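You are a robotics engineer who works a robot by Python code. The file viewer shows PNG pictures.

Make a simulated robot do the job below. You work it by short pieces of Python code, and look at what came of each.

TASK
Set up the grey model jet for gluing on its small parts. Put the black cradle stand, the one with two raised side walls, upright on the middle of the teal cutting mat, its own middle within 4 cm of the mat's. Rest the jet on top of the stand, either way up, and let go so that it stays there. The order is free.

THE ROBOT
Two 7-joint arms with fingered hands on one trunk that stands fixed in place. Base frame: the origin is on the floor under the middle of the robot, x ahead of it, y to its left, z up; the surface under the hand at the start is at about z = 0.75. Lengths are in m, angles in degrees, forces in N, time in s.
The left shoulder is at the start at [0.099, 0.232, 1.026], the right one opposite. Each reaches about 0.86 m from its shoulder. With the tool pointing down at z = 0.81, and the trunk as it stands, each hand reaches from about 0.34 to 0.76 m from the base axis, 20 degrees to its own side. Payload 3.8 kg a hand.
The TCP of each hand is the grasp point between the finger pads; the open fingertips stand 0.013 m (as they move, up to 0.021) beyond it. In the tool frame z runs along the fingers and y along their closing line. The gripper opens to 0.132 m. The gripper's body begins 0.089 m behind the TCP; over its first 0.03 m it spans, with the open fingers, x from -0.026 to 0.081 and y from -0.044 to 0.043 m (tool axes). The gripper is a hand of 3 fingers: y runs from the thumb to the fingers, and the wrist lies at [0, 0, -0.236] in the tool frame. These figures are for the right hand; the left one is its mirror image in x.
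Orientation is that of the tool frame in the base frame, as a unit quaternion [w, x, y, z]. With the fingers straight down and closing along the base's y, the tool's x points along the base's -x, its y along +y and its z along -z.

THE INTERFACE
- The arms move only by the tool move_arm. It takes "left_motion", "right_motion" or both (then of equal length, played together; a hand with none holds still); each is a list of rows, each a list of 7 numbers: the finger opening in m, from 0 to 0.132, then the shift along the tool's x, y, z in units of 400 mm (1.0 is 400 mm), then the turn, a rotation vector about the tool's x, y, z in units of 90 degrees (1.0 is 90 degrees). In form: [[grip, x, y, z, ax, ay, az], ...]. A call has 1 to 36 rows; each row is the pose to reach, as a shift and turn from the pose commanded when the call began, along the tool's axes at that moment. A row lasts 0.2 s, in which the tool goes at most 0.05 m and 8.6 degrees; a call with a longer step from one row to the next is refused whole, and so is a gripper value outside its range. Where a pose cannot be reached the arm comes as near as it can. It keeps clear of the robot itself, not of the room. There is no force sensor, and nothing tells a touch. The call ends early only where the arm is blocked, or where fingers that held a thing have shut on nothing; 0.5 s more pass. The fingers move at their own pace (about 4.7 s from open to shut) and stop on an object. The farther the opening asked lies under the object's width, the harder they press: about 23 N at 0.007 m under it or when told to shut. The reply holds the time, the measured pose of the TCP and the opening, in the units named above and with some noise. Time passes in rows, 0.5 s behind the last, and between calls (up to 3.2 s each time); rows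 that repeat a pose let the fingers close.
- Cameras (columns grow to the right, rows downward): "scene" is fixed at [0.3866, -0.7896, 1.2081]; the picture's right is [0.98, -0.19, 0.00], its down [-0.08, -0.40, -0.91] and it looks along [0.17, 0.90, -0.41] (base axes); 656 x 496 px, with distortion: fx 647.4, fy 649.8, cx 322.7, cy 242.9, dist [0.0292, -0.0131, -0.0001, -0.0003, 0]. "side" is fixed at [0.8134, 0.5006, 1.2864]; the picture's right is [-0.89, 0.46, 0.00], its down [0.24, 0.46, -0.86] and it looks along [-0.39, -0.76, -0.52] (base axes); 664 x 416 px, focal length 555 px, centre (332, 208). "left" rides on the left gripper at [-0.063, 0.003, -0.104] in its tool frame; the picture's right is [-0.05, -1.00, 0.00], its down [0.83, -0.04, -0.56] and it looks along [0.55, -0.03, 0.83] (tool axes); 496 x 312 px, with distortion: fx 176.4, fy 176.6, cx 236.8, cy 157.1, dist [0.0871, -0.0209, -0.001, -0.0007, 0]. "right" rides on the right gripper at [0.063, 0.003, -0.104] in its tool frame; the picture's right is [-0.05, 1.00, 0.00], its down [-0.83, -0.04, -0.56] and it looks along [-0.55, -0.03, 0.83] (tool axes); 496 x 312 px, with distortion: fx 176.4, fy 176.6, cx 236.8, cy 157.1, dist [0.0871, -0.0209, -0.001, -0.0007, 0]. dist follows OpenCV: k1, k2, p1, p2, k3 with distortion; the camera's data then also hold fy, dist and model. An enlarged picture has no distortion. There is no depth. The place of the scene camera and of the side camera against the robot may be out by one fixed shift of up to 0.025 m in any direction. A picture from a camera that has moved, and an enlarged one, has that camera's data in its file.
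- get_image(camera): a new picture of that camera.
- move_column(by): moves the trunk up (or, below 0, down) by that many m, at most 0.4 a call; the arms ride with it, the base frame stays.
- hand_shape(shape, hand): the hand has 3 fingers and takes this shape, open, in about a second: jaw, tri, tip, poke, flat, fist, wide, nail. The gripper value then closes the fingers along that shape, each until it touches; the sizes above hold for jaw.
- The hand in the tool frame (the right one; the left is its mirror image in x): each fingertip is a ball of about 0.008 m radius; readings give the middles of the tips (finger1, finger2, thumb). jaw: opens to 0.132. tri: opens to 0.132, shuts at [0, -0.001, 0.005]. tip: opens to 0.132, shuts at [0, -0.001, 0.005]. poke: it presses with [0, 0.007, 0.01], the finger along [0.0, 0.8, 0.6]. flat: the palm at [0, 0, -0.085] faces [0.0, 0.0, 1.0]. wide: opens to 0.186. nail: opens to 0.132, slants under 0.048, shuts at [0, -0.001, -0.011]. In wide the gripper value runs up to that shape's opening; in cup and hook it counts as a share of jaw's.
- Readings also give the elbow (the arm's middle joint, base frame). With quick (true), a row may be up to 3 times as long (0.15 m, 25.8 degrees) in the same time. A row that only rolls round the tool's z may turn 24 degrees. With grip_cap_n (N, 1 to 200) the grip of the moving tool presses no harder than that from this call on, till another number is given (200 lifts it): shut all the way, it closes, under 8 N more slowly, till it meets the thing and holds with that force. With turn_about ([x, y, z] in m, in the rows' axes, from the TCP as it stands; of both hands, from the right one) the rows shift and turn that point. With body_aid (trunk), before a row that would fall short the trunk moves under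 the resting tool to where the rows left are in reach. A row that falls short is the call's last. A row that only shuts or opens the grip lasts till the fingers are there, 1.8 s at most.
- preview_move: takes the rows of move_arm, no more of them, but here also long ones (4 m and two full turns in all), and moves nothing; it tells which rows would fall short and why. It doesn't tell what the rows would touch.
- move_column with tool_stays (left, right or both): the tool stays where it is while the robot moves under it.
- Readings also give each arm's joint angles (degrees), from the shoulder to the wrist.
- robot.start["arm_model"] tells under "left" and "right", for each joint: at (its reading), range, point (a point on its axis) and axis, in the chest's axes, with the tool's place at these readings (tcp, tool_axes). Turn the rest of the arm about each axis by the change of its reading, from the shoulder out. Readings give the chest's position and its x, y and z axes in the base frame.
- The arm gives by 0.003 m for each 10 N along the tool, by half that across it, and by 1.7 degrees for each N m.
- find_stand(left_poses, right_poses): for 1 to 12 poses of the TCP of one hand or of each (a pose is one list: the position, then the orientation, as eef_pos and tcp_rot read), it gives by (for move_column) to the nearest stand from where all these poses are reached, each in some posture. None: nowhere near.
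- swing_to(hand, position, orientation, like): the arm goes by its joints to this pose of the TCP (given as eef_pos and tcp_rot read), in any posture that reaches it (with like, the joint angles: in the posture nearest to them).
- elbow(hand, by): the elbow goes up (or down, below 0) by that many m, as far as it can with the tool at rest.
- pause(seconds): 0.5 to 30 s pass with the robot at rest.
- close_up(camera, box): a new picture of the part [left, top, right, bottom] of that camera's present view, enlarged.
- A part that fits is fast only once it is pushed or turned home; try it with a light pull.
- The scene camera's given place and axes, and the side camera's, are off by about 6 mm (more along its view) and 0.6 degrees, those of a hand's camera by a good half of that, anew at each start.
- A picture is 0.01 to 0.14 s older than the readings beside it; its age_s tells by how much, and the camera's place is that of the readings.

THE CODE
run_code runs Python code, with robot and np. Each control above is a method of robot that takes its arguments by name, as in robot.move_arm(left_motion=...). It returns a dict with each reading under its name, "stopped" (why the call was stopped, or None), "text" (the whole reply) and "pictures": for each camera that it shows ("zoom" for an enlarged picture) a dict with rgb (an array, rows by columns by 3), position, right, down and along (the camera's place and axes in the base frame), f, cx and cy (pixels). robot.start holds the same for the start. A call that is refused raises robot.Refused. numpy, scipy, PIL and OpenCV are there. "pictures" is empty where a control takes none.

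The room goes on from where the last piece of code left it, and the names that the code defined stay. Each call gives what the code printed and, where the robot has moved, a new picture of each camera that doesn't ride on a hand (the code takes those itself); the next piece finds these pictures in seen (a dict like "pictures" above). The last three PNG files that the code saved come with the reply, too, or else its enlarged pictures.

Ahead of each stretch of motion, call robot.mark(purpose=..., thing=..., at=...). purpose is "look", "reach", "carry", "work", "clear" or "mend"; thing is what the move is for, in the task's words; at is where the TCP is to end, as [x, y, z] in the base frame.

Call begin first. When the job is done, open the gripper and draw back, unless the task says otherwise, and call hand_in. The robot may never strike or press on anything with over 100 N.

Request:
begin()

```text
The code runs in /workdir/runs/start0.
time: 0.0
left_eef_pos: [0.3628, 0.0844, 1.0774]
left_tcp_rot: [0.0, 0.0, 1.0, 0.0]
left_opening: 0.132
left_shape: jaw
left_fingertips: [[-0.0116, 0.0737, 0.0046], [0.0114, 0.074, 0.0049], [0.0001, -0.0748, 0.0034]]
left_joint angles: [141.5, 56.9, -52.1, 107.0, -52.8, 115.2, 5.7]
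left_elbow: [0.3637, 0.349, 1.1707]
right_eef_pos: [0.5045, -0.2495, 1.0732]
right_tcp_rot: [-0.001, 0.001, 1.0, 0.001]
right_opening: 0.1319
right_shape: jaw
right_fingertips: [[0.012, 0.0736, 0.0057], [-0.0122, 0.0743, 0.0047], [0.0007, -0.075, 0.0044]]
right_joint angles: [145.8, 75.3, -76.1, 85.8, -65.0, 115.2, 138.7]
right_elbow: [0.3089, -0.4315, 1.1739]
trunk travel left (down, up): [-0.313, 0.168]
chest position: [0.0542, -0.0005, 1.0137]
chest axes: [[0.8507, -0.0002, -0.5256], [0.0002, 1.0, 0.0], [0.5256, -0.0001, 0.8507]]
at 0 s; pictures: scene, side
```

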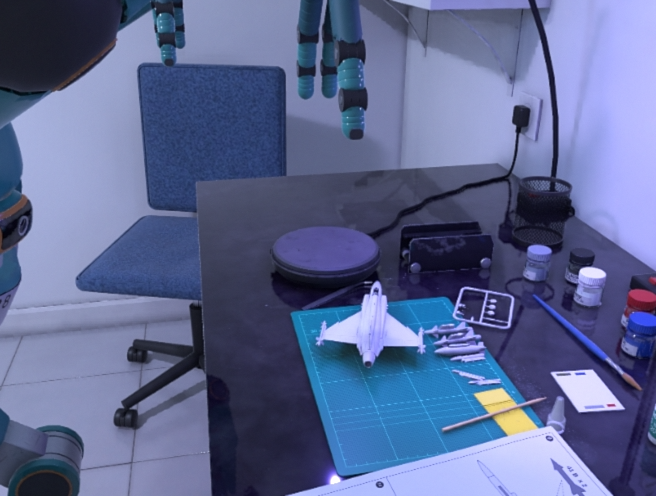

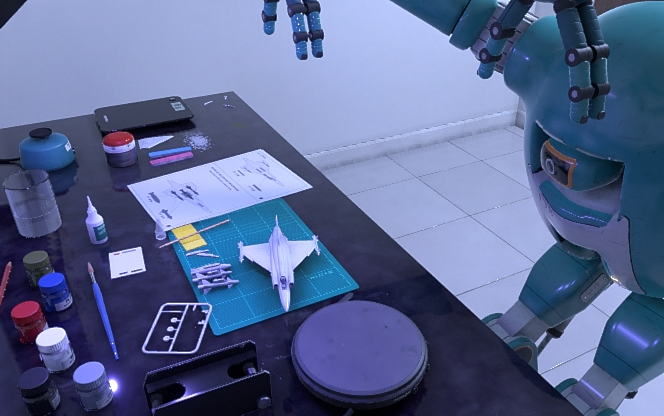

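```python
from PIL import Image
import cv2
def save(p,name): Image.fromarray(np.asarray(p['rgb']).astype(np.uint8)).save(name)
print(robot.start.keys())
print(robot.start['arm_model'])
Z={}
def zoom(cam,box,name):
    r=robot.close_up(camera=cam,box=box); p=r['pictures']['zoom']; Z[name]=p; save(p,name+'.png'); 
    print(name,{k:(v if k!='rgb' else v.shape) for k,v in p.items()}); return p
zoom('scene',[380,200,510,298],'sc_stand')
zoom('side',[125,320,295,416],'si_stand')
zoom('scene',[300,265,450,378],'sc_jet')
print({k:(v if k!='rgb' else v.shape) for k,v in robot.start['pictures']['scene'].items()})
print({k:(v if k!='rgb' else v.shape) for k,v in robot.start['pictures']['side'].items()})
```

```text
dict_keys(['stopped', 'text', 'time', 'left_eef_pos', 'left_tcp_rot', 'left_opening', 'left_shape', 'left_fingertips', 'left_joint angles', 'left_elbow', 'right_eef_pos', 'right_tcp_rot', 'right_opening', 'right_shape', 'right_fingertips', 'right_joint angles', 'right_elbow', 'trunk travel left (down, up)', 'chest position', 'chest axes', 'pictures', 'arm_model'])
{'left': {'at': [141.51, 56.93, -52.1, 107.01, -52.83, 115.16, 5.66], 'range': [[-66.0, 170.0], [-23.0, 147.0], [-147.0, 147.0], [2.0, 144.0], [-164.0, 164.0], [-115.0, 115.0], [-172.0, 172.0]], 'point': [[0.02, 0.1739, 0.0], [0.0327, 0.2322, 0.0347], [0.079, 0.274, 0.1086], [0.182, 0.3478, 0.2977], [0.1656, 0.2673, 0.3542], [0.105, 0.085, 0.4179], [0.1339, 0.085, 0.3711]], 'axis': [[0.0, -0.9553, -0.2955], [-0.7827, -0.1839, 0.5946], [-0.4786, -0.4329, -0.7639], [0.862, -0.397, -0.315], [0.2996, 0.9006, -0.315], [0.8466, -0.0987, 0.5231], [-0.5256, 0.0003, 0.8507]], 'slides': [False, False, False, False, False, False, False], 'tcp': [0.2292, 0.0849, 0.2168], 'tool_axes': [[-0.8507, 0.0, -0.5256], [0.0002, 1.0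, -0.0003], [0.5256, -0.0003, -0.8507]]}, 'right': {'at': [145.83, 75.34, -76.08, 85.84, -65.01, 115.16, 138.66], 'range': [[-66.0, 170.0], [-23.0, 147.0], [-147.0, 147.0], [2.0, 144.0], [-164.0, 164.0], [-115.0, 115.0], [-172.0, 172.0]], 'point': [[0.02, -0.1739, 0.0], [0.0315, -0.2319, 0.0356], [0.0601, -0.2979, 0.1002], [0.1348, -0.4303, 0.2696], [0.1701, -0.3873, 0.3524], [0.2278, -0.2499, 0.4892], [0.2568, -0.2499, 0.4424]], 'axis': [[0.0, -0.9553, 0.2955], [0.8273, -0.166, -0.5366], [0.2964, -0.6825, 0.6681], [-0.9178, -0.0101, 0.3969], [0.285, 0.6793, 0.6762], [-0.6382, 0.6608, -0.3949], [0.5261, -0.0001, -0.8504]], 'slides': [False, False, False, False, False, False, False], 'tcp': [0.3522, -0.2499, 0.2882], 'tool_axes': [[-0.8504, 0.0003, -0.5261], [0.0003, 1.0, 0.0001], [0.5261, -0.0001, -0.8504]]}}
sc_stand {'position': array([ 0.3866, -0.7896,  1.2081]), 'right': array([ 0.9817, -0.1905,  0.    ]), 'down': array([-0.0777, -0.4002, -0.9131]), 'along': array([ 0.1739,  0.8964, -0.4077]), 'f': 3276.2, 'cx': -289.8, 'cy': 219.9, 'age_s': 0.092, 'rgb': (502, 656, 3)}
si_stand {'position': array([0.8134, 0.5006, 1.2864]), 'right': array([-0.8895,  0.457 ,  0.    ]), 'down': array([ 0.236 ,  0.4593, -0.8563]), 'along': array([-0.3913, -0.7617, -0.5164]), 'f': 2167.8, 'cx': 808.5, 'cy': -396.4, 'age_s': 0.061, 'rgb': (416, 664, 3)}
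sc_jet {'position': array([ 0.3866, -0.7896,  1.2081]), 'right': array([ 0.9817, -0.1905,  0.    ]), 'down': array([-0.0777, -0.4002, -0.9131]), 'along': array([ 0.1739,  0.8964, -0.4077]), 'f': 2833.6, 'cx': 99.2, 'cy': -91.7, 'age_s': 0.092, 'rgb': (502, 656, 3)}
{'position': array([ 0.3866, -0.7896,  1.2081]), 'right': array([ 0.9817, -0.1905,  0.    ]), 'down': array([-0.0777, -0.4002, -0.9131]), 'along': array([ 0.1739,  0.8964, -0.4077]), 'f': 647.4, 'cx': 322.7, 'cy': 242.9, 'fy': 649.8, 'dist': array([ 0.0292, -0.0131, -0.0001, -0.0003,  0.    ]), 'model': 'radial', 'age_s': 0.092, 'rgb': (496, 656, 3)}
{'position': array([0.8134, 0.5006, 1.2864]), 'right': array([-0.8895,  0.457 ,  0.    ]), 'down': array([ 0.236 ,  0.4593, -0.8563]), 'along': array([-0.3913, -0.7617, -0.5164]), 'f': 555.0, 'cx': 332.0, 'cy': 208.0, 'age_s': 0.061, 'rgb': (416, 664, 3)}
at 0 s; pictures: sc_stand.png, si_stand.png, sc_jet.png
```

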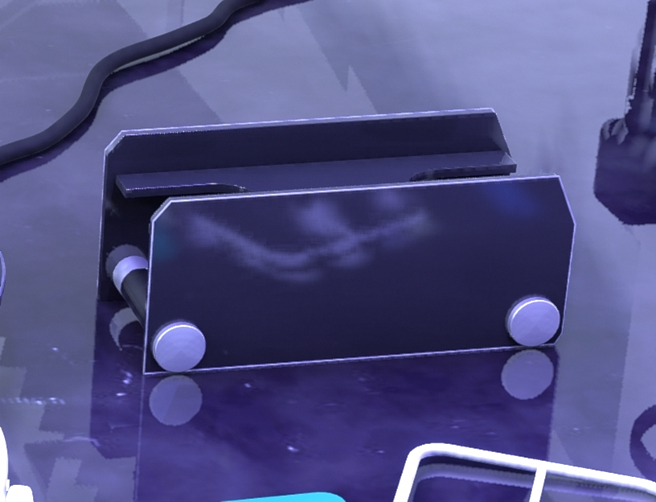

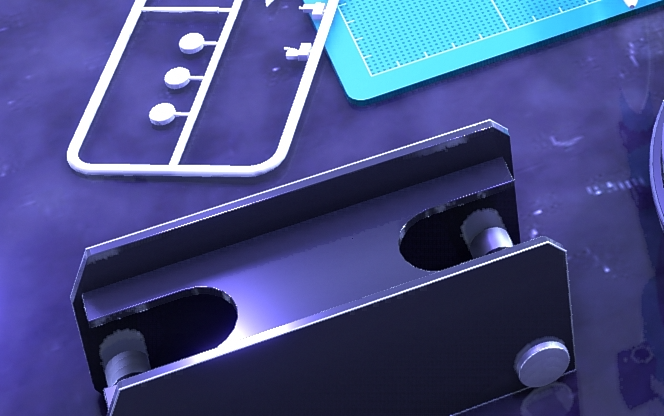

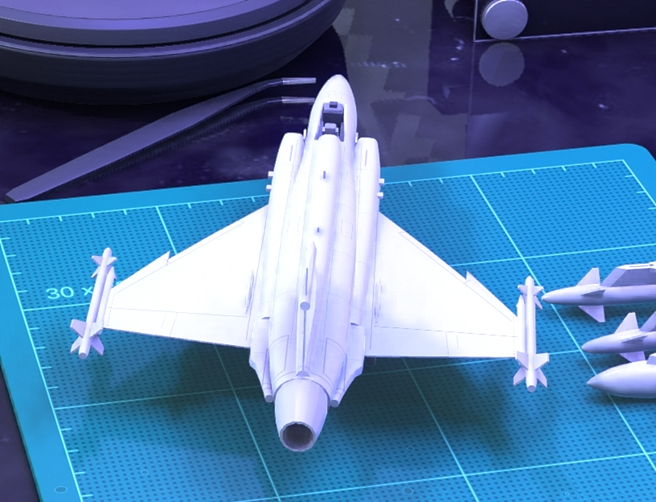

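```python
zoom('side',[215,205,365,320],'si_jet')
H0={}
for c in ['left','right']:
    r=robot.get_image(camera=c); p=r['pictures'][c]; H0[c]=p
    Image.fromarray(p['rgb']).resize((992,624),Image.LANCZOS).save(c+'.png')
    print({k:(v if k!='rgb' else v.shape) for k,v in p.items()})
```

```text
si_jet {'position': array([0.8134, 0.5006, 1.2864]), 'right': array([-0.8895,  0.457 ,  0.    ]), 'down': array([ 0.236 ,  0.4593, -0.8563]), 'along': array([-0.3913, -0.7617, -0.5164]), 'f': 2007.7, 'cx': 483.9, 'cy': 10.9, 'age_s': 0.061, 'rgb': (416, 664, 3)}
{'position': array([0.4259, 0.0882, 1.1825]), 'right': array([ 0.0514, -0.9987,  0.0018]), 'down': array([-0.8302, -0.0417,  0.5558]), 'along': array([-0.555 , -0.0301, -0.8313]), 'f': 176.4, 'cx': 236.8, 'cy': 157.1, 'fy': 176.6, 'dist': array([ 0.0871, -0.0209, -0.001 , -0.0007,  0.    ]), 'model': 'radial', 'age_s': 0.051, 'rgb': (312, 496, 3)}
{'position': array([ 0.4411, -0.2466,  1.177 ]), 'right': array([5.060e-02, 9.987e-01, 6.000e-04]), 'down': array([ 0.8298, -0.0423,  0.5564]), 'along': array([ 0.5557, -0.0277, -0.8309]), 'f': 176.4, 'cx': 236.8, 'cy': 157.1, 'fy': 176.6, 'dist': array([ 0.0871, -0.0209, -0.001 , -0.0007,  0.    ]), 'model': 'radial', 'age_s': 0.028, 'rgb': (312, 496, 3)}
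at 0 s; pictures: si_jet.png, left.png, right.png
```

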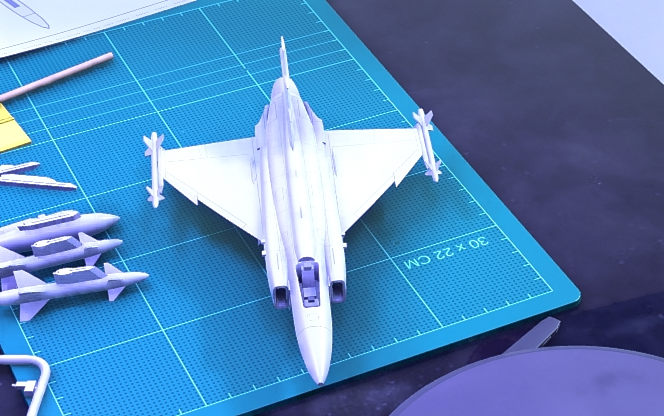

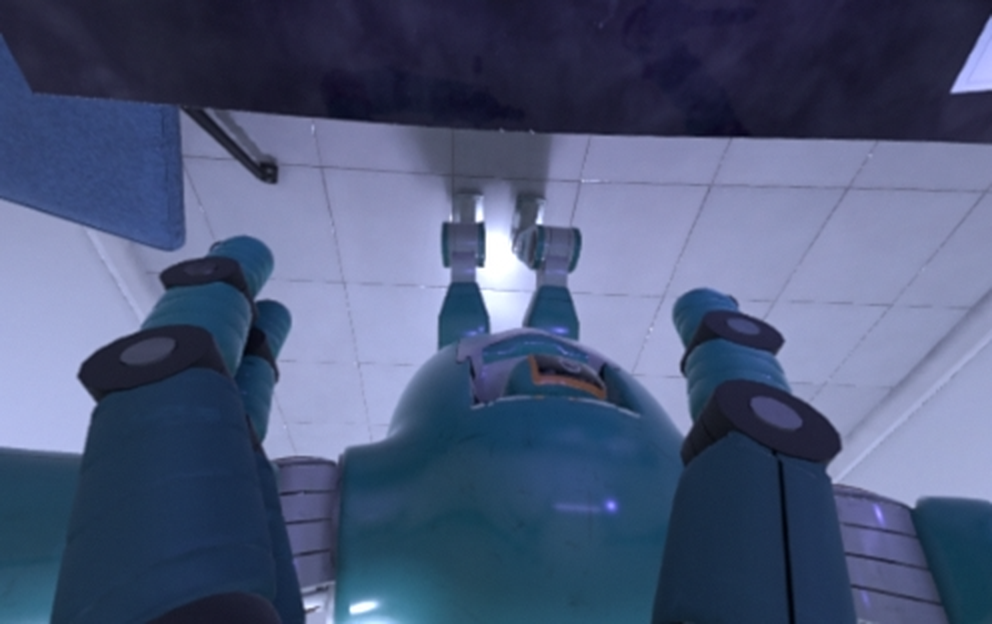

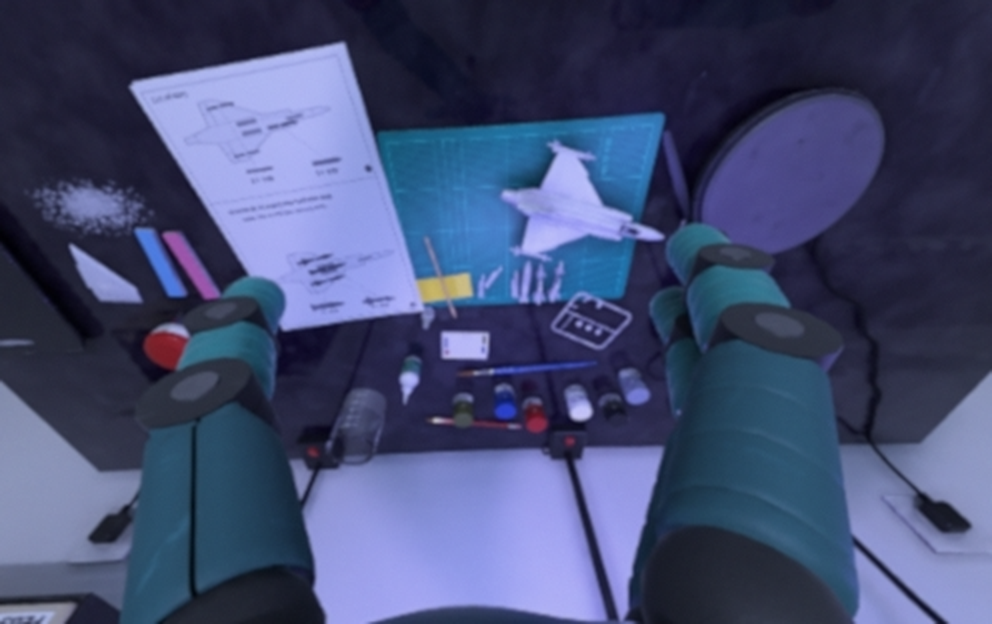

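```python
from scipy.spatial.transform import Rotation as Rot
def ray(p,u,v):
    f=p['f']; fy=p.get('fy',f)
    if 'dist' in p and p['dist'] is not None:
        K=np.array([[f,0,p['cx']],[0,fy,p['cy']],[0,0,1.]])
        x,y=cv2.undistortPoints(np.array([[[u,v]]],float),K,np.array(p['dist'],float))[0,0]
    else: x,y=(u-p['cx'])/f,(v-p['cy'])/fy
    d=x*np.array(p['right'])+y*np.array(p['down'])+np.array(p['along'])
    return np.array(p['position']),d/np.linalg.norm(d)
def onz(p,u,v,z):
    o,d=ray(p,u,v); return o+d*(z-o[2])/d[2]
def tri(*obs):
    A=np.zeros((3,3));b=np.zeros(3);R=[]
    for p,u,v in obs:
        o,d=ray(p,u,v);M=np.eye(3)-np.outer(d,d);A+=M;b+=M@o;R.append((M,o))
    X=np.linalg.solve(A,b); return X.round(4),[round(float(np.linalg.norm(M@(X-o))),4) for M,o in R]
def proj(p,X):
    d=np.array(X)-np.array(p['position']); c=np.array([d@p['right'],d@p['down'],d@p['along']])
    x,y=c[0]/c[2],c[1]/c[2]
    if 'dist' in p:
        k1,k2,p1,p2,k3=p['dist'];r2=x*x+y*y;s=1+k1*r2+k2*r2*r2+k3*r2**3
        x,y=x*s+2*p1*x*y+p2*(r2+2*x*x),y*s+p1*(r2+2*y*y)+2*p2*x*y
    return np.array([p['f']*x+p['cx'],p.get('fy',p['f'])*y+p['cy']])
np.set_printoptions(precision=4,suppress=True)
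S=robot.start['pictures']['scene'];D=robot.start['pictures']['side']
print('nose',tri((Z['sc_jet'],338,75),(Z['si_jet'],321,384),(H0['right'],664/2,238/2)))
print('mat corner near robot,+y',tri((S,291,312),(Z['si_jet'],584,299),(H0['right'],665/2,113/2)))
print('mat corner far,+y',tri((Z['sc_jet'],642,142),(Z['si_stand'],352,103),(H0['right'],623/2,298/2)))
for n,a,b in [('front wall top -x',(170,199),(492,121)),('front wall top +x',(559,176),(87,249)),('back top -x',(122,131),(546,238)),('back top +x',(492,109),(118,381))]:
    print(n,tri((Z['sc_stand'],*a),(Z['si_stand'],*b)))
zoom('scene',[270,280,570,496],'sc_mat')
zoom('side',[140,180,380,345],'si_mat')
zoom('right',[180,40,350,170],'r_mat')
```

```text
nose (array([ 0.6101, -0.0305,  0.79  ]), [0.0082, 0.0047, 0.008])
mat corner near robot,+y (array([ 0.4872, -0.052 ,  0.7682]), [0.0074, 0.0051, 0.0082])
mat corner far,+y (array([ 0.7037, -0.0516,  0.768 ]), [0.008, 0.004, 0.0077])
front wall top -x (array([0.683 , 0.0408, 0.8256]), [0.0008, 0.0008])
front wall top +x (array([0.8   , 0.035 , 0.8253]), [0.0017, 0.0017])
back top -x (array([0.6849, 0.0911, 0.8263]), [0.0002, 0.0002])
back top +x (array([0.8013, 0.0854, 0.8266]), [0.001, 0.001])
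sc_mat {'position': array([ 0.3866, -0.7896,  1.2081]), 'right': array([ 0.9817, -0.1905,  0.    ]), 'down': array([-0.0777, -0.4002, -0.9131]), 'along': array([ 0.1739,  0.8964, -0.4077]), 'f': 1419.9, 'cx': 115.5, 'cy': -54.9, 'age_s': 0.092, 'rgb': (502, 656, 3)}
si_mat {'position': array([0.8134, 0.5006, 1.2864]), 'right': array([-0.8895,  0.457 ,  0.    ]), 'down': array([ 0.236 ,  0.4593, -0.8563]), 'along': array([-0.3913, -0.7617, -0.5164]), 'f': 1399.3, 'cx': 513.5, 'cy': 70.6, 'age_s': 0.061, 'rgb': (416, 664, 3)}
r_mat {'position': array([ 0.4411, -0.2466,  1.177 ]), 'right': array([0.0506, 0.9987, 0.0006]), 'down': array([ 0.8298, -0.0423,  0.5564]), 'along': array([ 0.5557, -0.0277, -0.8309]), 'f': 436.9, 'cx': 181.4, 'cy': 279.7, 'age_s': 0.028, 'rgb': (312, 496, 3)}
at 0 s; pictures: sc_mat.png, si_mat.png, r_mat.png
```

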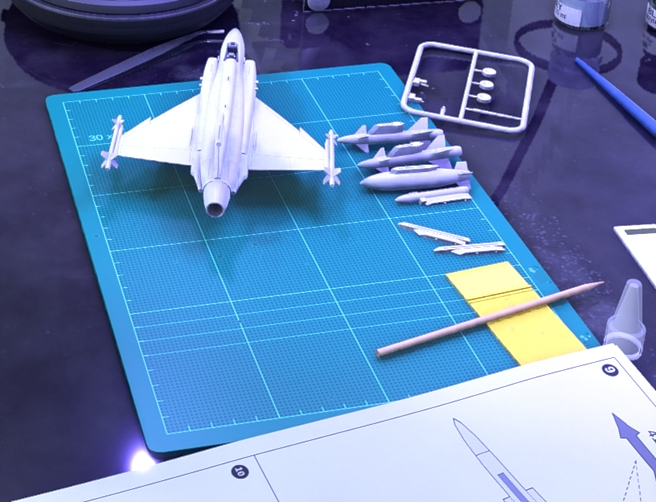

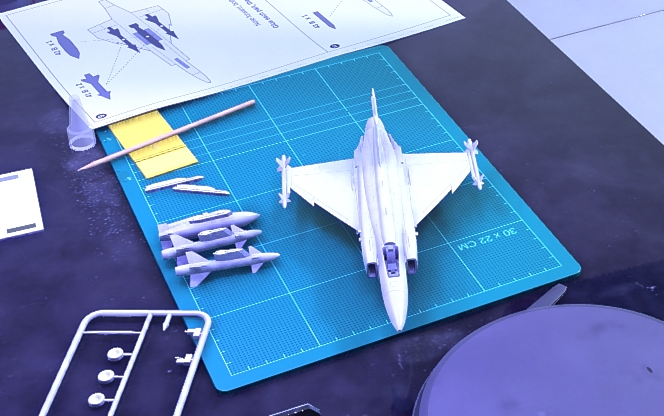

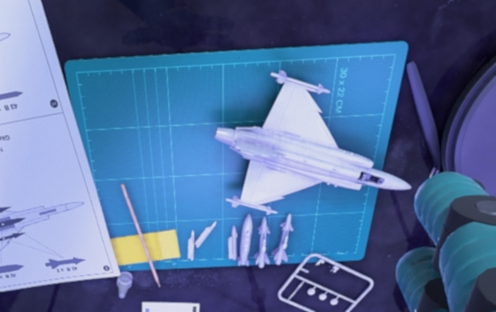

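```python
def Rq(q): return Rot.from_quat([q[1],q[2],q[3],q[0]]).as_matrix()
def qR(R):
    x,y,z,w=Rot.from_matrix(R).as_quat(); return [w,x,y,z]
def tips(r,h): return np.array(r[h+'_eef_pos'])+np.array(r[h+'_fingertips'])@Rq(r[h+'_tcp_rot']).T
st=robot.start
for h in ['left','right']:
    for t in tips(st,h): print(h,t,proj(S,t),proj(D,t))
zoom('scene',[270,50,400,150],'sc_rt')
zoom('side',[230,0,350,75],'si_rt')
zoom('side',[460,30,630,136],'si_lt')
for n,h in [('sc_rt','right'),('si_rt','right'),('si_lt','left')]:
    print(n,[proj(Z[n],t) for t in tips(st,h)])
```

```text
left [0.3744 0.1581 1.0728] [184.0849  58.7961] [571.1535 128.2625]
left [0.3514 0.1584 1.0725] [167.118   59.4089] [587.997  124.4905]
left [0.3627 0.0096 1.074 ] [173.8402  76.6477] [480.4211  81.8679]
right [ 0.4926 -0.1759  1.0677] [309.4133 112.2994] [314.4568  61.3928]
right [ 0.5168 -0.1752  1.0686] [333.8155 110.102 ] [298.3561  63.2087]
right [ 0.5036 -0.3245  1.0687] [357.1692 153.5508] [266.6358  37.0121]
sc_rt {'position': array([ 0.3866, -0.7896,  1.2081]), 'right': array([ 0.9817, -0.1905,  0.    ]), 'down': array([-0.0777, -0.4002, -0.9131]), 'along': array([ 0.1739,  0.8964, -0.4077]), 'f': 3270.1, 'cx': 265.7, 'cy': 968.3, 'age_s': 0.092, 'rgb': (502, 656, 3)}
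si_rt {'position': array([0.8134, 0.5006, 1.2864]), 'right': array([-0.8895,  0.457 ,  0.    ]), 'down': array([ 0.236 ,  0.4593, -0.8563]), 'along': array([-0.3913, -0.7617, -0.5164]), 'f': 3071.1, 'cx': 564.4, 'cy': 1150.9, 'age_s': 0.061, 'rgb': (416, 664, 3)}
si_lt {'position': array([0.8134, 0.5006, 1.2864]), 'right': array([-0.8895,  0.457 ,  0.    ]), 'down': array([ 0.236 ,  0.4593, -0.8563]), 'along': array([-0.3913, -0.7617, -0.5164]), 'f': 2167.8, 'cx': -500.0, 'cy': 696.2, 'age_s': 0.061, 'rgb': (416, 664, 3)}
sc_rt [array([198.7091, 311.8701]), array([321.818 , 300.8344]), array([439.7213, 518.9402])]
si_rt [array([467.3246, 339.6472]), array([378.2312, 349.6954]), array([202.7062, 204.7364])]
si_lt [array([434.1208, 384.7496]), array([499.9106, 370.0164]), array([ 79.7248, 203.5347])]
at 0 s; pictures: sc_rt.png, si_rt.png, si_lt.png
```

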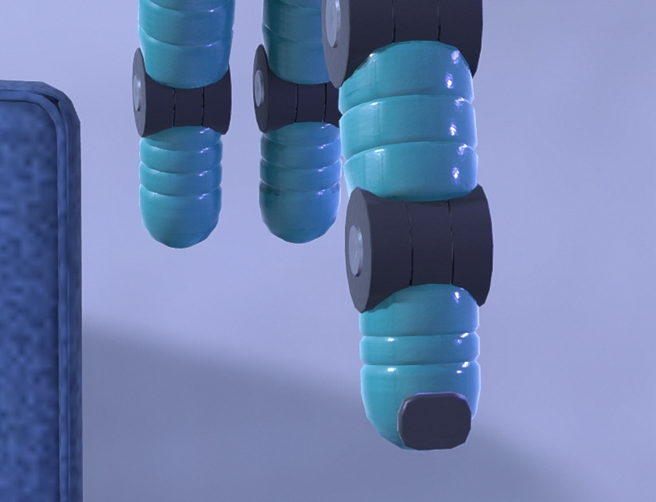

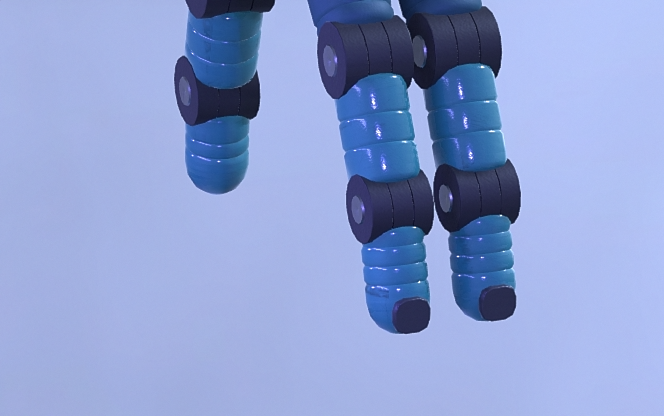

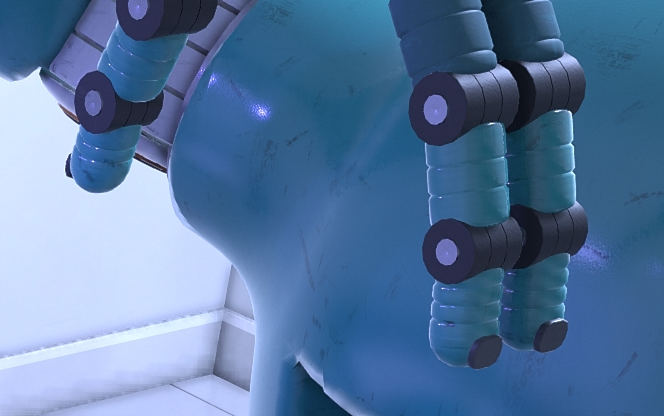

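```python
from scipy.optimize import least_squares
camof={}
def cam(n): return 'scene' if n.startswith('sc') else 'side' if n.startswith('si') else 'right' if n.startswith('r') else 'left'
Z['sc']=S;Z['si']=D;Z['r0']=H0['right']
known=[]
for n,h,px in [('sc_rt','right',[(180,208),(300,203),(420,392)]),('si_rt','right',[(483,290),(397,302),(217,165)]),('si_lt','left',[(461,336),(531,322),(98,166)])]:
    for t,u in zip(tips(st,h),px): known.append((n,t,u))
pts={'g1':[('sc_mat',62,103),('si_jet',553,291),('r_mat',394,53)],
'g2':[('sc_jet',623,160),('si_stand',372,75)],
'g3':[('sc_mat',164,434),('si_mat',379,53),('r_mat',77,72)],
'nose':[('sc_jet',338,76),('si_jet',321,384),('r_mat',411,187)],
'stickb':[('sc_mat',379,353),('si_mat',254,102),('r_mat',123,185)],
'stickt':[('sc_mat',604,283),('si_mat',77,171),('r_mat',159,289)],
'paper':[('sc_mat',614,343),('si_mat',92,129),('r_mat',119,276)],
's1':[('sc_stand',170,199),('si_stand',492,121)],'s2':[('sc_stand',559,176),('si_stand',87,249)],'s3':[('sc_stand',122,131),('si_stand',546,238)],'s4':[('sc_stand',492,109),('si_stand',118,381)]}
names=list(pts)
def corr(p,c):
    q=dict(p);R=Rot.from_rotvec(c[3:]).as_matrix()
    q['position']=np.array(p['position'])+c[:3]
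    for k in ['right','down','along']: q[k]=R@np.array(p[k])
    return q
def unpack(x):
    C={'scene':np.r_[x[0:3]+x[3:6],x[6:9]],'side':np.r_[x[0:3]+x[9:12],x[12:15]],'right':x[15:21]}
    return C,x[21:].reshape(-1,3)
def perp(p,u,X):
    o,d=ray(p,*u);v=X-o;return v-d*(v@d)
def res(x):
    C,P=unpack(x);r=[x[0:3]/0.015,x[3:6]/0.004,x[6:9]/0.007,x[9:12]/0.004,x[12:15]/0.007,x[15:18]/0.0025,x[18:21]/0.004]
    for n,t,u in known: r.append(perp(corr(Z[n],C[cam(n)]),u,t)/0.001)
    for k,X in zip(names,P):
        for n,u,v in pts[k]: r.append(perp(corr(Z[n],C[cam(n)]),(u,v),X)/(0.0015 if cam(n)=='right' else 0.0008))
    r.append([(P[0,2]-P[1,2])/0.0003,(P[0,2]-P[2,2])/0.0003]+[(P[7,2]-P[i,2])/0.0005 for i in (8,9,10)])
    return np.concatenate(r)
x0=np.r_[np.zeros(21),np.concatenate([tri(*[(Z[n],u,v) for n,u,v in pts[k]])[0] for k in names])]
sol=least_squares(res,x0);C,P=unpack(sol.x);print(sol.cost,C,sol.x[:3])
for k,X in zip(names,P):print(k,X)
print(np.linalg.norm(P[0]-P[1]),np.linalg.norm(P[0]-P[2]))
def G(n): return corr(Z[n],C[cam(n)])
```

```text
7.3203432179279195 {'scene': array([ 0.0029, -0.0023, -0.0152, -0.0061,  0.0019, -0.0007]), 'side': array([ 0.0029, -0.0007, -0.0133, -0.0036, -0.0016,  0.0012]), 'right': array([ 0.0005,  0.0013, -0.0003,  0.0027,  0.0013, -0.0009])} [ 0.0028 -0.0015 -0.0138]
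g1 [ 0.4987 -0.0616  0.7535]
g2 [ 0.6986 -0.0615  0.7535]
g3 [ 0.4987 -0.34    0.7534]
nose [ 0.6142 -0.0296  0.7753]
stickb [ 0.6043 -0.3123  0.7566]
stickt [ 0.7311 -0.2852  0.7565]
paper [ 0.7118 -0.3285  0.7579]
s1 [0.6847 0.0315 0.8068]
s2 [0.8025 0.0262 0.8066]
s3 [0.6867 0.0821 0.8069]
s4 [0.8039 0.0768 0.8069]
0.19991577956573928 0.278418548689552
at 0 s; pictures: none, as the robot has not moved
```

```python
zoom('scene',[312,275,432,372],'sc_j2')
zoom('side',[230,210,330,272],'si_j2')
zoom('side',[235,255,335,317],'si_j3')
def enh(n,g=2.5,s=1.6):
    a=(Z[n]['rgb']/255.)**g*255
    im=Image.fromarray(a.astype(np.uint8));im=im.resize((int(im.width*s),int(im.height*s)),Image.LANCZOS);im.save(n+'.png')
for n in ['sc_j2','si_j2','si_j3']: enh(n,3,2)
```

```text
sc_j2 {'position': array([ 0.3866, -0.7896,  1.2081]), 'right': array([ 0.9817, -0.1905,  0.    ]), 'down': array([-0.0777, -0.4002, -0.9131]), 'along': array([ 0.1739,  0.8964, -0.4077]), 'f': 3364.4, 'cx': 72.0, 'cy': -166.2, 'age_s': 0.092, 'rgb': (502, 656, 3)}
si_j2 {'position': array([0.8134, 0.5006, 1.2864]), 'right': array([-0.8895,  0.457 ,  0.    ]), 'down': array([ 0.236 ,  0.4593, -0.8563]), 'along': array([-0.3913, -0.7617, -0.5164]), 'f': 3685.3, 'cx': 677.3, 'cy': -11.1, 'age_s': 0.061, 'rgb': (416, 664, 3)}
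si_j3 {'position': array([0.8134, 0.5006, 1.2864]), 'right': array([-0.8895,  0.457 ,  0.    ]), 'down': array([ 0.236 ,  0.4593, -0.8563]), 'along': array([-0.3913, -0.7617, -0.5164]), 'f': 3685.3, 'cx': 644.1, 'cy': -309.9, 'age_s': 0.061, 'rgb': (416, 664, 3)}
at 0 s; pictures: sc_j2.png, si_j2.png, si_j3.png
```

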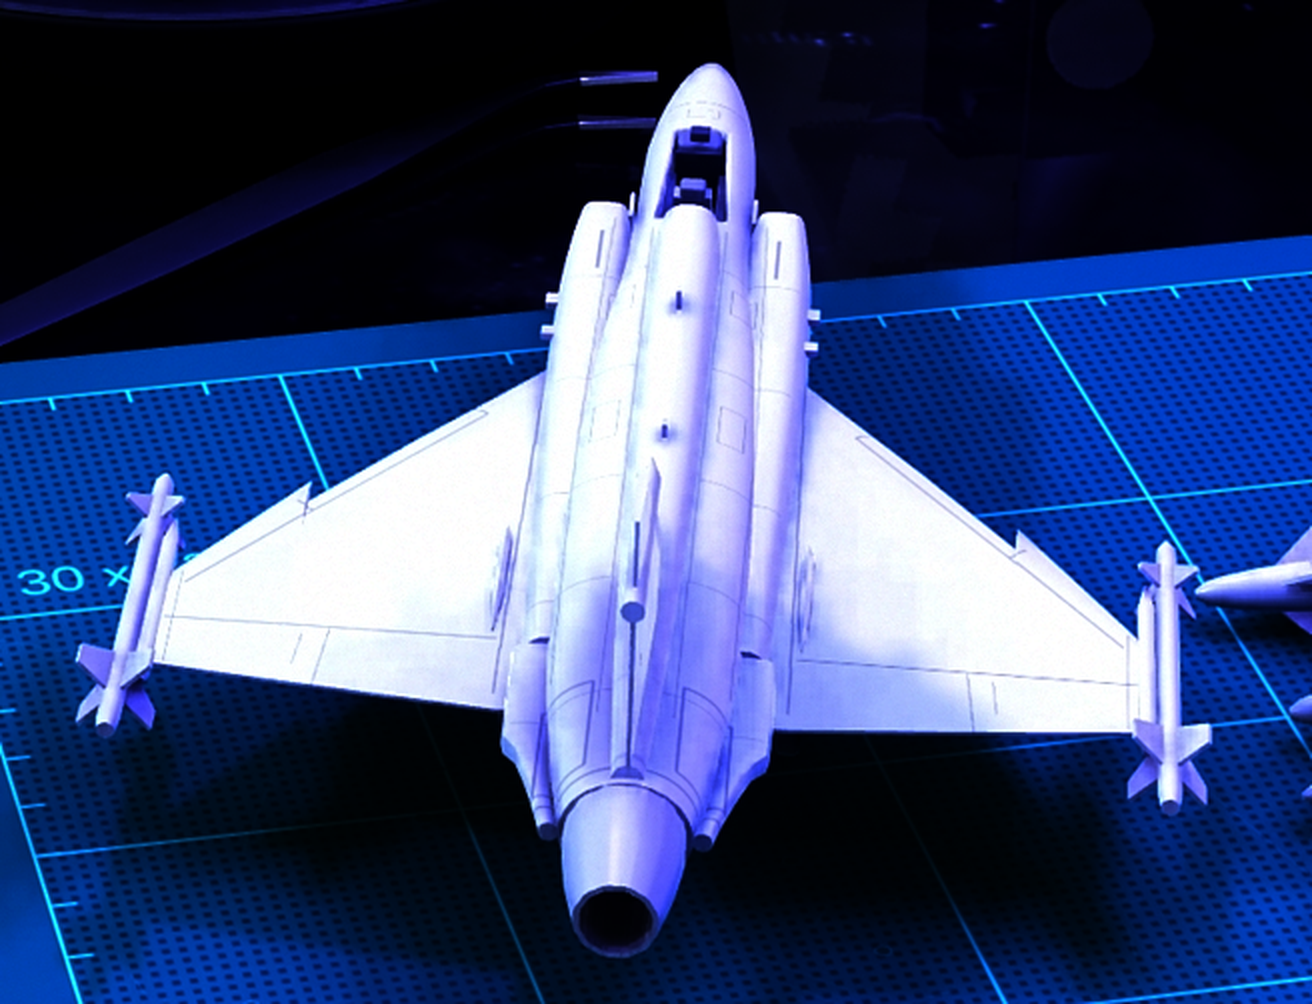

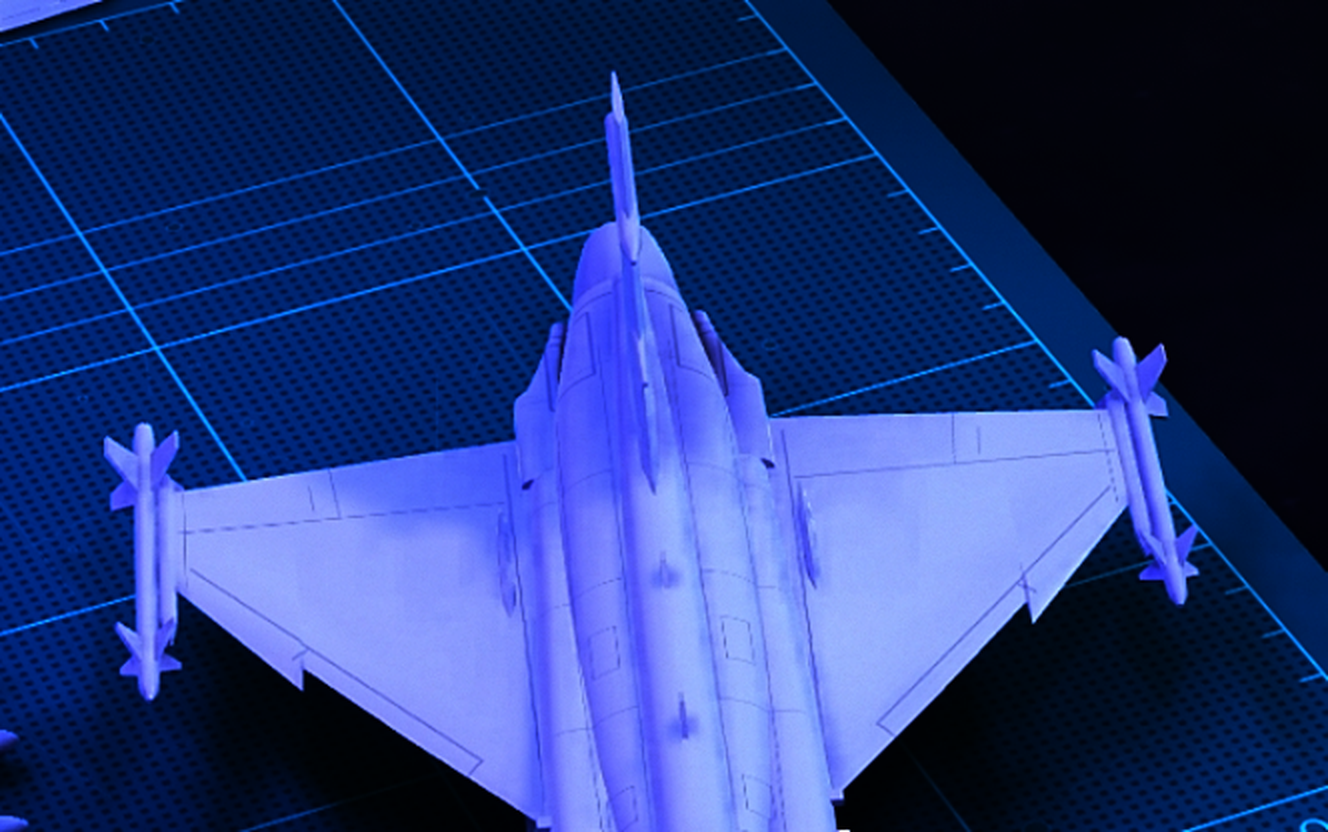

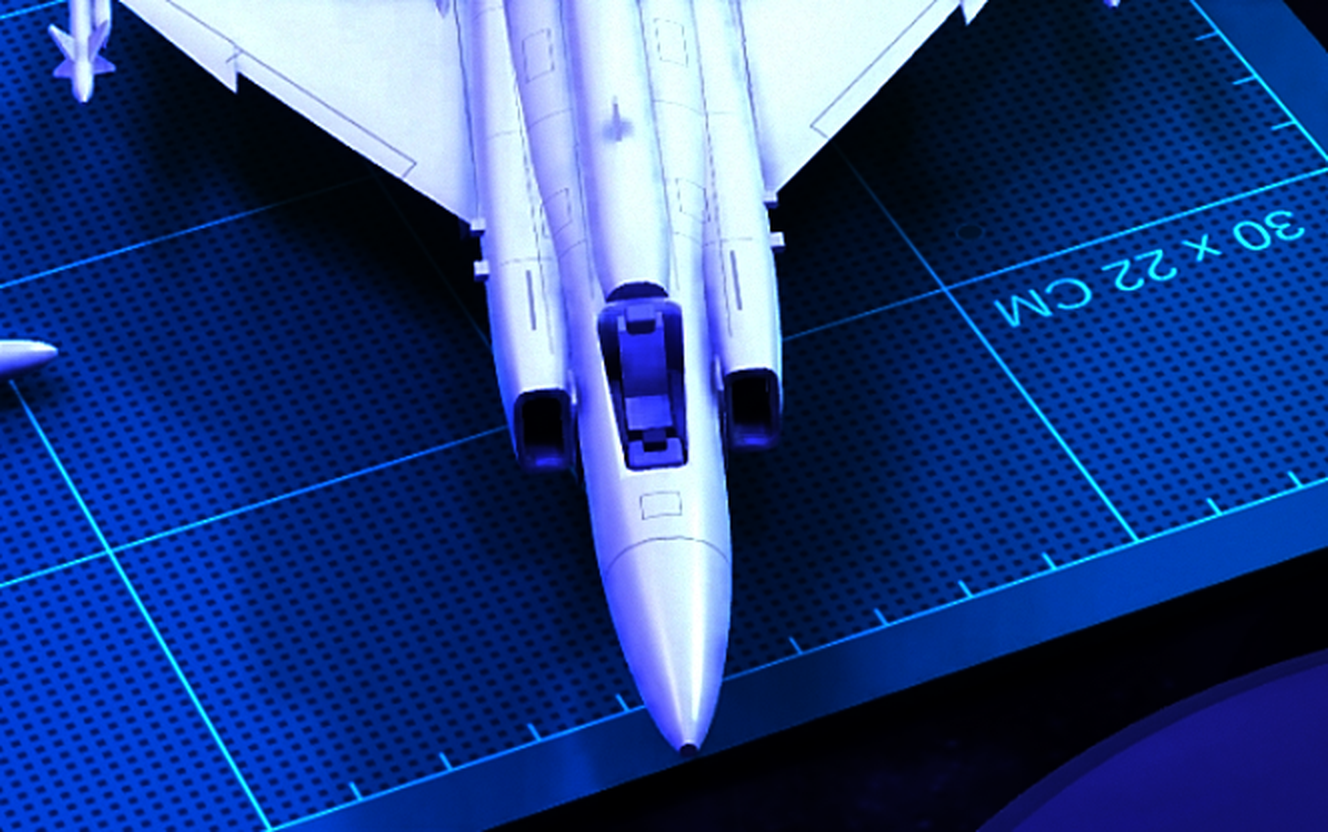

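```python
J={}
def tj(n,a,b,k='si_j2'):
    X,e=tri((G('sc_j2'),a[0]/2,a[1]/2),(G(k),b[0]/2,b[1]/2));J[n]=X;print(n,X,e)
tj('dogL',(311,483),(1033,623));tj('dogR',(1018,531),(302,689))
tj('teLroot',(503,709),(770,418));tj('teRroot',(776,730),(514,441))
tj('teLtip',(157,662),(1103,409));tj('teRtip',(1135,732),(181,490))
tj('leLroot',(545,372),(778,195),'si_j3');tj('leRroot',(808,388),(470,222),'si_j3')
tj('slatL',(486,411),(879,724));tj('slatR',(858,438),(481,762))
tj('ant1',(678,307),(685,735));tj('ant2',(664,436),(666,584))
tj('pegL1',(550,298),(779,239),'si_j3');tj('pegR1',(815,315),(481,268),'si_j3')
tj('pegL2',(546,330),(771,197),'si_j3');tj('pegR2',(812,347),(477,224),'si_j3')
tj('intL',(606,203),(752,369),'si_j3');tj('intR',(782,213),(543,390),'si_j3')
tj('finfront',(654,460),(654,490));tj('fintop',(636,525),(614,72))
tj('misL',(165,475),(1180,603));tj('misR',(1165,543),(149,698))
tj('misLt',(106,730),(1122,340));tj('misRt',(1171,806),(143,427))
tj('nose',(712,68),(689,749),'si_j3')
tj('noztop',(615,887),(620,224))
lat=np.mean([J[a]-J[b] for a,b in [('dogL','dogR'),('teLtip','teRtip'),('misL','misR')]],0);print(lat);lat[2]=0;lat/=np.linalg.norm(lat)
ax=np.array([lat[1],-lat[0],0]);print(ax,np.degrees(np.arctan2(ax[1],ax[0])),(J['nose']-J['noztop']))
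O=(J['dogL']+J['dogR'])/2;O[2]=0.7535
for n,X in J.items(): print(n,np.array([(X-O)@ax,(X-O)@lat,(X-O)[2]])*1000)
print('deck', tri((G('sc_stand'),118,177),(G('sc_stand'),118,178),(G('si_stand'),560,290)))
def ony(p,u,v,p0,n):
    o,d=ray(p,u,v);return o+d*((p0-o)@n)/(d@n)
sa=(P[8]-P[7]+P[10]-P[9]);sa[2]=0;sa/=np.linalg.norm(sa);sn=np.array([-sa[1],sa[0],0]);print(sa)
for u in [(118,177),(511,151),(104,152),(99,298),(127,268)]: print('back',u,ony(G('sc_stand'),*u,P[9]-sn*0.001,sn))
for u in [(145,374),(560,345),(575,226),(152,222),(179,347),(533,321)]: print('front',u,ony(G('sc_stand'),*u,P[7]-sn*0.001,sn))
for u in [(83,293),(505,158)]: print('front in',u,ony(G('si_stand'),*u,P[7]+sn*0.001,sn))
for u in [(237,315),(400,243),(90,323),(513,177),(190,286),(430,210)]: print('deck',u,onz(G('si_stand'),*u,0.793))
```

```text
dogL [ 0.5389 -0.1259  0.7775] [0.0001, 0.0001]
dogR [ 0.6173 -0.1522  0.7776] [0.0001, 0.0001]
teLroot [ 0.5494 -0.1774  0.7778] [0.0002, 0.0002]
teRroot [ 0.5781 -0.1871  0.7777] [0.0002, 0.0002]
teLtip [ 0.5135 -0.1607  0.7779] [0.0002, 0.0002]
teRtip [ 0.6167 -0.1954  0.7779] [0.0003, 0.0003]
leLroot [ 0.5715 -0.1064  0.7778] [0.0007, 0.0007]
leRroot [ 0.6026 -0.117   0.778 ] [0.0003, 0.0003]
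slatL [ 0.5627 -0.1153  0.7784] [0.0001, 0.0001]
slatR [ 0.6047 -0.1295  0.7782] [0.0001, 0.0001]
ant1 [ 0.5872 -0.1114  0.7879] [0.0001, 0.0001]
ant2 [ 0.5779 -0.1393  0.7873] [0.0001, 0.0001]
pegL1 [ 0.5756 -0.0949  0.7811] [0.0001, 0.0001]
pegR1 [ 0.6063 -0.1051  0.7811] [0.0001, 0.0001]
pegL2 [ 0.5733 -0.1023  0.781 ] [0.0001, 0.0001]
pegR2 [ 0.6038 -0.1126  0.7811] [0.0001, 0.0001]
intL [ 0.5878 -0.0746  0.7821] [0.0003, 0.0003]
intR [ 0.6088 -0.0814  0.7821] [0.0002, 0.0002]
finfront [ 0.5738 -0.1512  0.7916] [0.0003, 0.0003]
fintop [ 0.5573 -0.2013  0.8153] [0.0001, 0.0001]
misL [ 0.5223 -0.1213  0.7778] [0.0, 0.0]
misR [ 0.6332 -0.1583  0.7777] [0.0, 0.0]
misLt [ 0.5052 -0.173   0.7779] [0.0003, 0.0003]
misRt [ 0.6162 -0.2099  0.7778] [0.0001, 0.0001]
nose [ 0.6143 -0.0298  0.7753] [0.0001, 0.0001]
noztop [ 0.5513 -0.2189  0.7821] [0.0001, 0.0001]
[-0.0975  0.0327  0.    ]
[0.3177 0.9482 0.    ] 71.4769490740195 [ 0.063   0.1891 -0.0068]
dogL [ 0.0155 41.3469 24.    ]
dogR [ -0.0155 -41.3469  24.1   ]
teLroot [-45.4809  15.03    24.3   ]
teRroot [-45.5608 -15.2648  24.2   ]
teLtip [-41.051   54.3756  24.4   ]
teRtip [-41.1682 -54.502   24.4   ]
leLroot [28.8619 16.6305 24.3   ]
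leRroot [ 28.691  -16.2258  24.5   ]
slatL [17.6273 22.1473 24.9   ]
slatR [ 17.5057 -22.1881  24.7   ]
ant1 [29.1086  0.1554 34.4   ]
ant2 [-0.3006  0.1102 33.8   ]
pegL1 [41.0686 16.3963 27.6   ]
pegR1 [ 41.15   -15.9537  27.6   ]
pegL2 [33.3213 16.2263 27.5   ]
pegR2 [ 33.2443 -15.9658  27.6   ]
intL [64.1928 11.2774 28.6   ]
intR [ 64.4165 -10.795   28.6   ]
finfront [-12.8866   0.2174  38.1   ]
fintop [-65.6331  -0.0535  61.8   ]
misL [-0.8964 58.5483 24.3   ]
misR [ -0.7483 -58.3611  24.2   ]
misLt [-55.3506  58.338   24.4   ]
misRt [-55.0758 -58.6343  24.3   ]
nose [115.0906   0.3825  21.8   ]
noztop [-84.2274   0.0444  28.6   ]
deck (array([0.6868, 0.0862, 0.7899]), [0.0007, 0.0007, 0.0013])
[ 0.999  -0.0447  0.    ]
back (118, 177) [0.6858 0.0811 0.7923]
back (511, 151) [0.8107 0.0755 0.7929]
back (104, 152) [0.6809 0.0813 0.8009]
back (99, 298) [0.6818 0.0813 0.7517]
back (127, 268) [0.6902 0.0809 0.7613]
front (145, 374) [0.6804 0.0307 0.7509]
front (560, 345) [0.8088 0.0249 0.7509]
front (575, 226) [0.809  0.0249 0.7902]
front (152, 222) [0.6797 0.0307 0.8003]
front (179, 347) [0.6902 0.0302 0.7591]
front (533, 321) [0.7993 0.0253 0.7596]
front in (83, 293) [0.8062 0.027  0.7913]
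front in (505, 158) [0.682  0.0326 0.7913]
deck (237, 315) [0.7697 0.0563 0.793 ]
deck (400, 243) [0.7211 0.052  0.793 ]
deck (90, 323) [0.8067 0.0404 0.793 ]
deck (513, 177) [0.683  0.0427 0.793 ]
deck (190, 286) [0.7789 0.04   0.793 ]
deck (430, 210) [0.7093 0.0438 0.793 ]
at 0 s; pictures: none, as the robot has not moved
```

```python
R0=Rq([0,0,1,0])
def Rz(a): return Rot.from_euler('z',a,degrees=True).as_matrix()
def Ry(a): return Rot.from_euler('y',a,degrees=True).as_matrix()
cmd={h:(np.array(st[h+'_eef_pos']),Rq(st[h+'_tcp_rot'])) for h in ['left','right']}
def row(h,p,R,g):
    p0,Rc=cmd[h]
    return [float(g)]+list(map(float,Rc.T@(np.array(p)-p0)/0.4))+list(map(float,Rot.from_matrix(Rc.T@R).as_rotvec()/(np.pi/2)))
SC=(P[7]+P[8]+P[9]+P[10])/4; SC[0]=0.745; print(SC)
MC=np.array([0.5987,-0.2008,0.7535])
syaw=np.degrees(np.arctan2(sa[1],sa[0]))
for tilt in [0,10,20,30]:
    Ra=Rz(syaw)@Ry(-tilt)@R0; Rb=Rz(-90)@Ry(-tilt)@R0
    pa=[SC[0],SC[1],0.79];pb=[MC[0],MC[1],0.793]
    r=robot.find_stand(left_poses=[pa+qR(Ra),pb+qR(Rb),[pa[0],pa[1],0.86]+qR(Ra),[pb[0],pb[1],0.86]+qR(Rb)])
    print(tilt,Ra[:,2],r['text'])
    r=robot.preview_move(left_motion=[row('left',[pa[0],pa[1],0.86],Ra,.09),row('left',pa,Ra,.09),row('left',[pa[0],pa[1],0.86],Ra,.09),row('left',[pb[0],pb[1],0.86],Rb,.09),row('left',pb,Rb,.09)])
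    print(r['text'])
jyaw=71.5
pg=O+ax*0.047;pg[2]=0.781;Rg=Rz(jyaw)@R0
print(pg)
print(robot.preview_move(right_motion=[row('right',pg+[0,0,.06],Rg,.06),row('right',pg,Rg,.06),row('right',pg+[0,0,.08],Rg,.06),row('right',[0.43,-0.35,0.95],Rz(90)@R0,.06),row('right',[0.6,-0.17,0.88],Rz(90)@R0,.06),row('right',[0.6,-0.17,0.82],Rz(90)@R0,.06)])['text'])
```

```text
[0.745  0.0541 0.8068]
0 [ 0.  0. -1.] by: None
left hand would fall short: row 1, 2, 3, 4, 5 (row 1: the arm is stretched; short by 0.063 m and 0.0 degrees; no clear posture reaches the last pose from here; it does with the tool turned by [0.0, -30.0, 0.0] degrees about the base axes; with body_aid the robot looks for a place from which the rows are in reach)
left fingertips at the last pose, as now bent (base frame): [[0.672, -0.212, 0.789], [0.672, -0.188, 0.789], [0.523, -0.2, 0.79]]
10 [ 0.1735 -0.0078 -0.9848] by: None
left hand would fall short: row 1, 2, 3, 4, 5 (row 1: the arm is stretched; short by 0.013 m and 0.0 degrees; no clear posture reaches the last pose from here; it does with the tool turned by [-11.0, -10.0, 2.0] degrees about the base axes; with body_aid the robot looks for a place from which the rows are in reach)
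left fingertips at the last pose, as now bent (base frame): [[0.672, -0.213, 0.791], [0.672, -0.189, 0.787], [0.523, -0.201, 0.79]]
20 [ 0.3417 -0.0153 -0.9397] by: None
every row is in reach
left fingertips at the last pose, as now bent (base frame): [[0.672, -0.213, 0.793], [0.672, -0.191, 0.785], [0.523, -0.202, 0.79]]
30 [ 0.4995 -0.0223 -0.866 ] by: -0.1
every row is in reach
left fingertips at the last pose, as now bent (base frame): [[0.672, -0.213, 0.795], [0.672, -0.192, 0.783], [0.523, -0.202, 0.79]]
[ 0.593  -0.0945  0.781 ]
every row is in reach
right fingertips at the last pose, as now bent (base frame): [[0.526, -0.183, 0.816], [0.526, -0.159, 0.816], [0.675, -0.171, 0.817]]
at 0 s; pictures: scene, side
```

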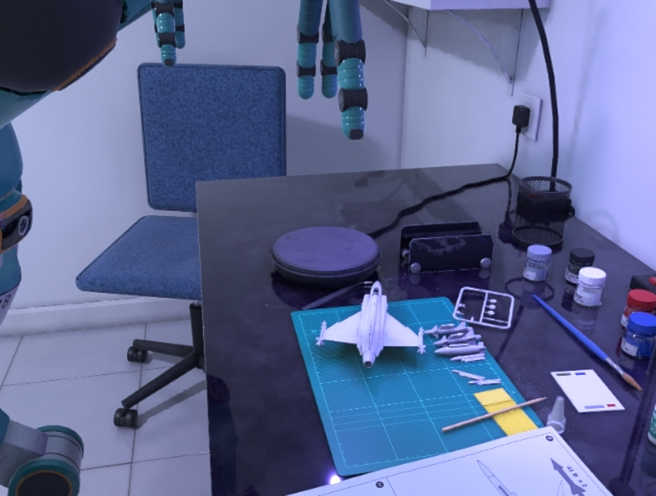

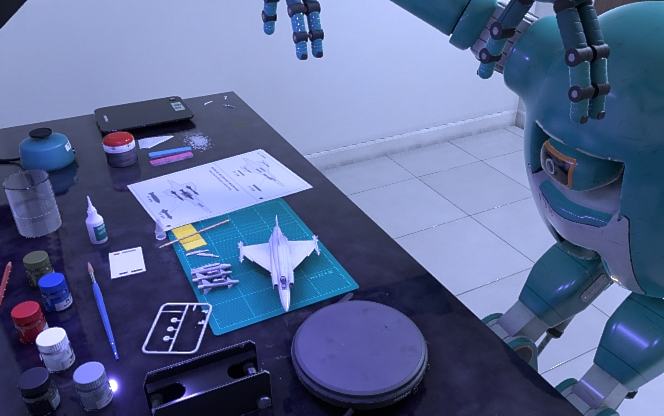

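```python
from scipy.special import comb
def ease(t): return t*t*(3-2*t)
def bez(cp,s):
    n=len(cp)-1; return sum(comb(n,i)*s**i*(1-s)**(n-i)*np.array(cp[i],float) for i in range(n+1))
def path(h,via,p1,R1,g,n,r0=0.,r1=1.):
    p0,Rc=cmd[h];rv=Rot.from_matrix(R1@Rc.T).as_rotvec();out=[]
    for i in range(1,n+1):
        t=i/n;s=ease(t);sr=ease(np.clip((t-r0)/(r1-r0),0,1))
        out.append((bez([p0]+list(via)+[p1],s),Rot.from_rotvec(rv*sr).as_matrix()@Rc,g))
    return out
def chk(h,pp):
    a=[cmd[h]]+[x[:2] for x in pp]
    print(h,'max step',max(np.linalg.norm(a[i+1][0]-a[i][0]) for i in range(len(pp))),max(np.degrees(Rot.from_matrix(a[i+1][1]@a[i][1].T).magnitude()) for i in range(len(pp))))
def go(left=None,right=None,**kw):
    global last
    m={}
    for h,pp in (('left',left),('right',right)):
        if pp: chk(h,pp); m[h+'_motion']=[row(h,*x) for x in pp]
    last=robot.move_arm(**m,**kw)
    for h,pp in (('left',left),('right',right)):
        if pp:
            cmd[h]=(np.array(pp[-1][0]),pp[-1][1])
            print(h,'err',np.array(last[h+'_eef_pos'])-cmd[h][0],np.degrees(Rot.from_matrix(Rq(last[h+'_tcp_rot'])@cmd[h][1].T).as_rotvec()))
    print('stopped:',last['stopped']);print(last['text']);return last
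def hand(c,name):
    p=robot.get_image(camera=c)['pictures'][c];Z[name]=p
    Image.fromarray(p['rgb']).resize((992,624),Image.LANCZOS).save(name+'.png');return p
pre=pg+[0,0,0.045]
robot.mark(purpose='reach',thing='grey model jet',at=list(map(float,pg)))
go(right=path('right',[pre+[0,0,0.13]],pre,Rg,0.058,16,0,0.9))
hand('right','r1')
```

```text
right max step 0.030139489933118966 7.434926849057175
right err [-0.0006 -0.      0.0006] [-0.1861 -0.134   0.0152]
stopped: None
time: 3.7
left_eef_pos: [0.3627, 0.0843, 1.0774]
left_tcp_rot: [0.0, 0.0, 1.0, 0.0]
left_opening: 0.132
left_shape: jaw
left_fingertips: [[-0.0116, 0.0737, 0.0046], [0.0114, 0.074, 0.0049], [0.0001, -0.0748, 0.0034]]
left_joint angles: [141.7, 56.9, -52.0, 106.8, -52.7, 115.3, 5.7]
left_elbow: [0.3628, 0.3454, 1.1727]
right_eef_pos: [0.5924, -0.0945, 0.8266]
right_tcp_rot: [0.0, -0.584, 0.811, -0.002]
right_opening: 0.058
right_shape: jaw
right_fingertips: [[0.0116, 0.0375, 0.0055], [-0.0127, 0.0362, 0.0053], [0.0003, -0.0382, 0.0038]]
right_joint angles: [124.8, 50.3, -82.5, 80.5, -80.4, 87.8, 75.8]
right_elbow: [0.406, -0.3288, 1.0731]
right joints allow a turn about the tool's z of: [100.0, -240.0]
trunk travel left (down, up): [-0.313, 0.168]
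chest position: [0.0528, 0.0002, 1.0123]
chest axes: [[0.85, 0.0, -0.5268], [0.0, 1.0, 0.0], [0.5268, 0.0, 0.85]]
at 4 s; pictures: scene, side, r1.png
```

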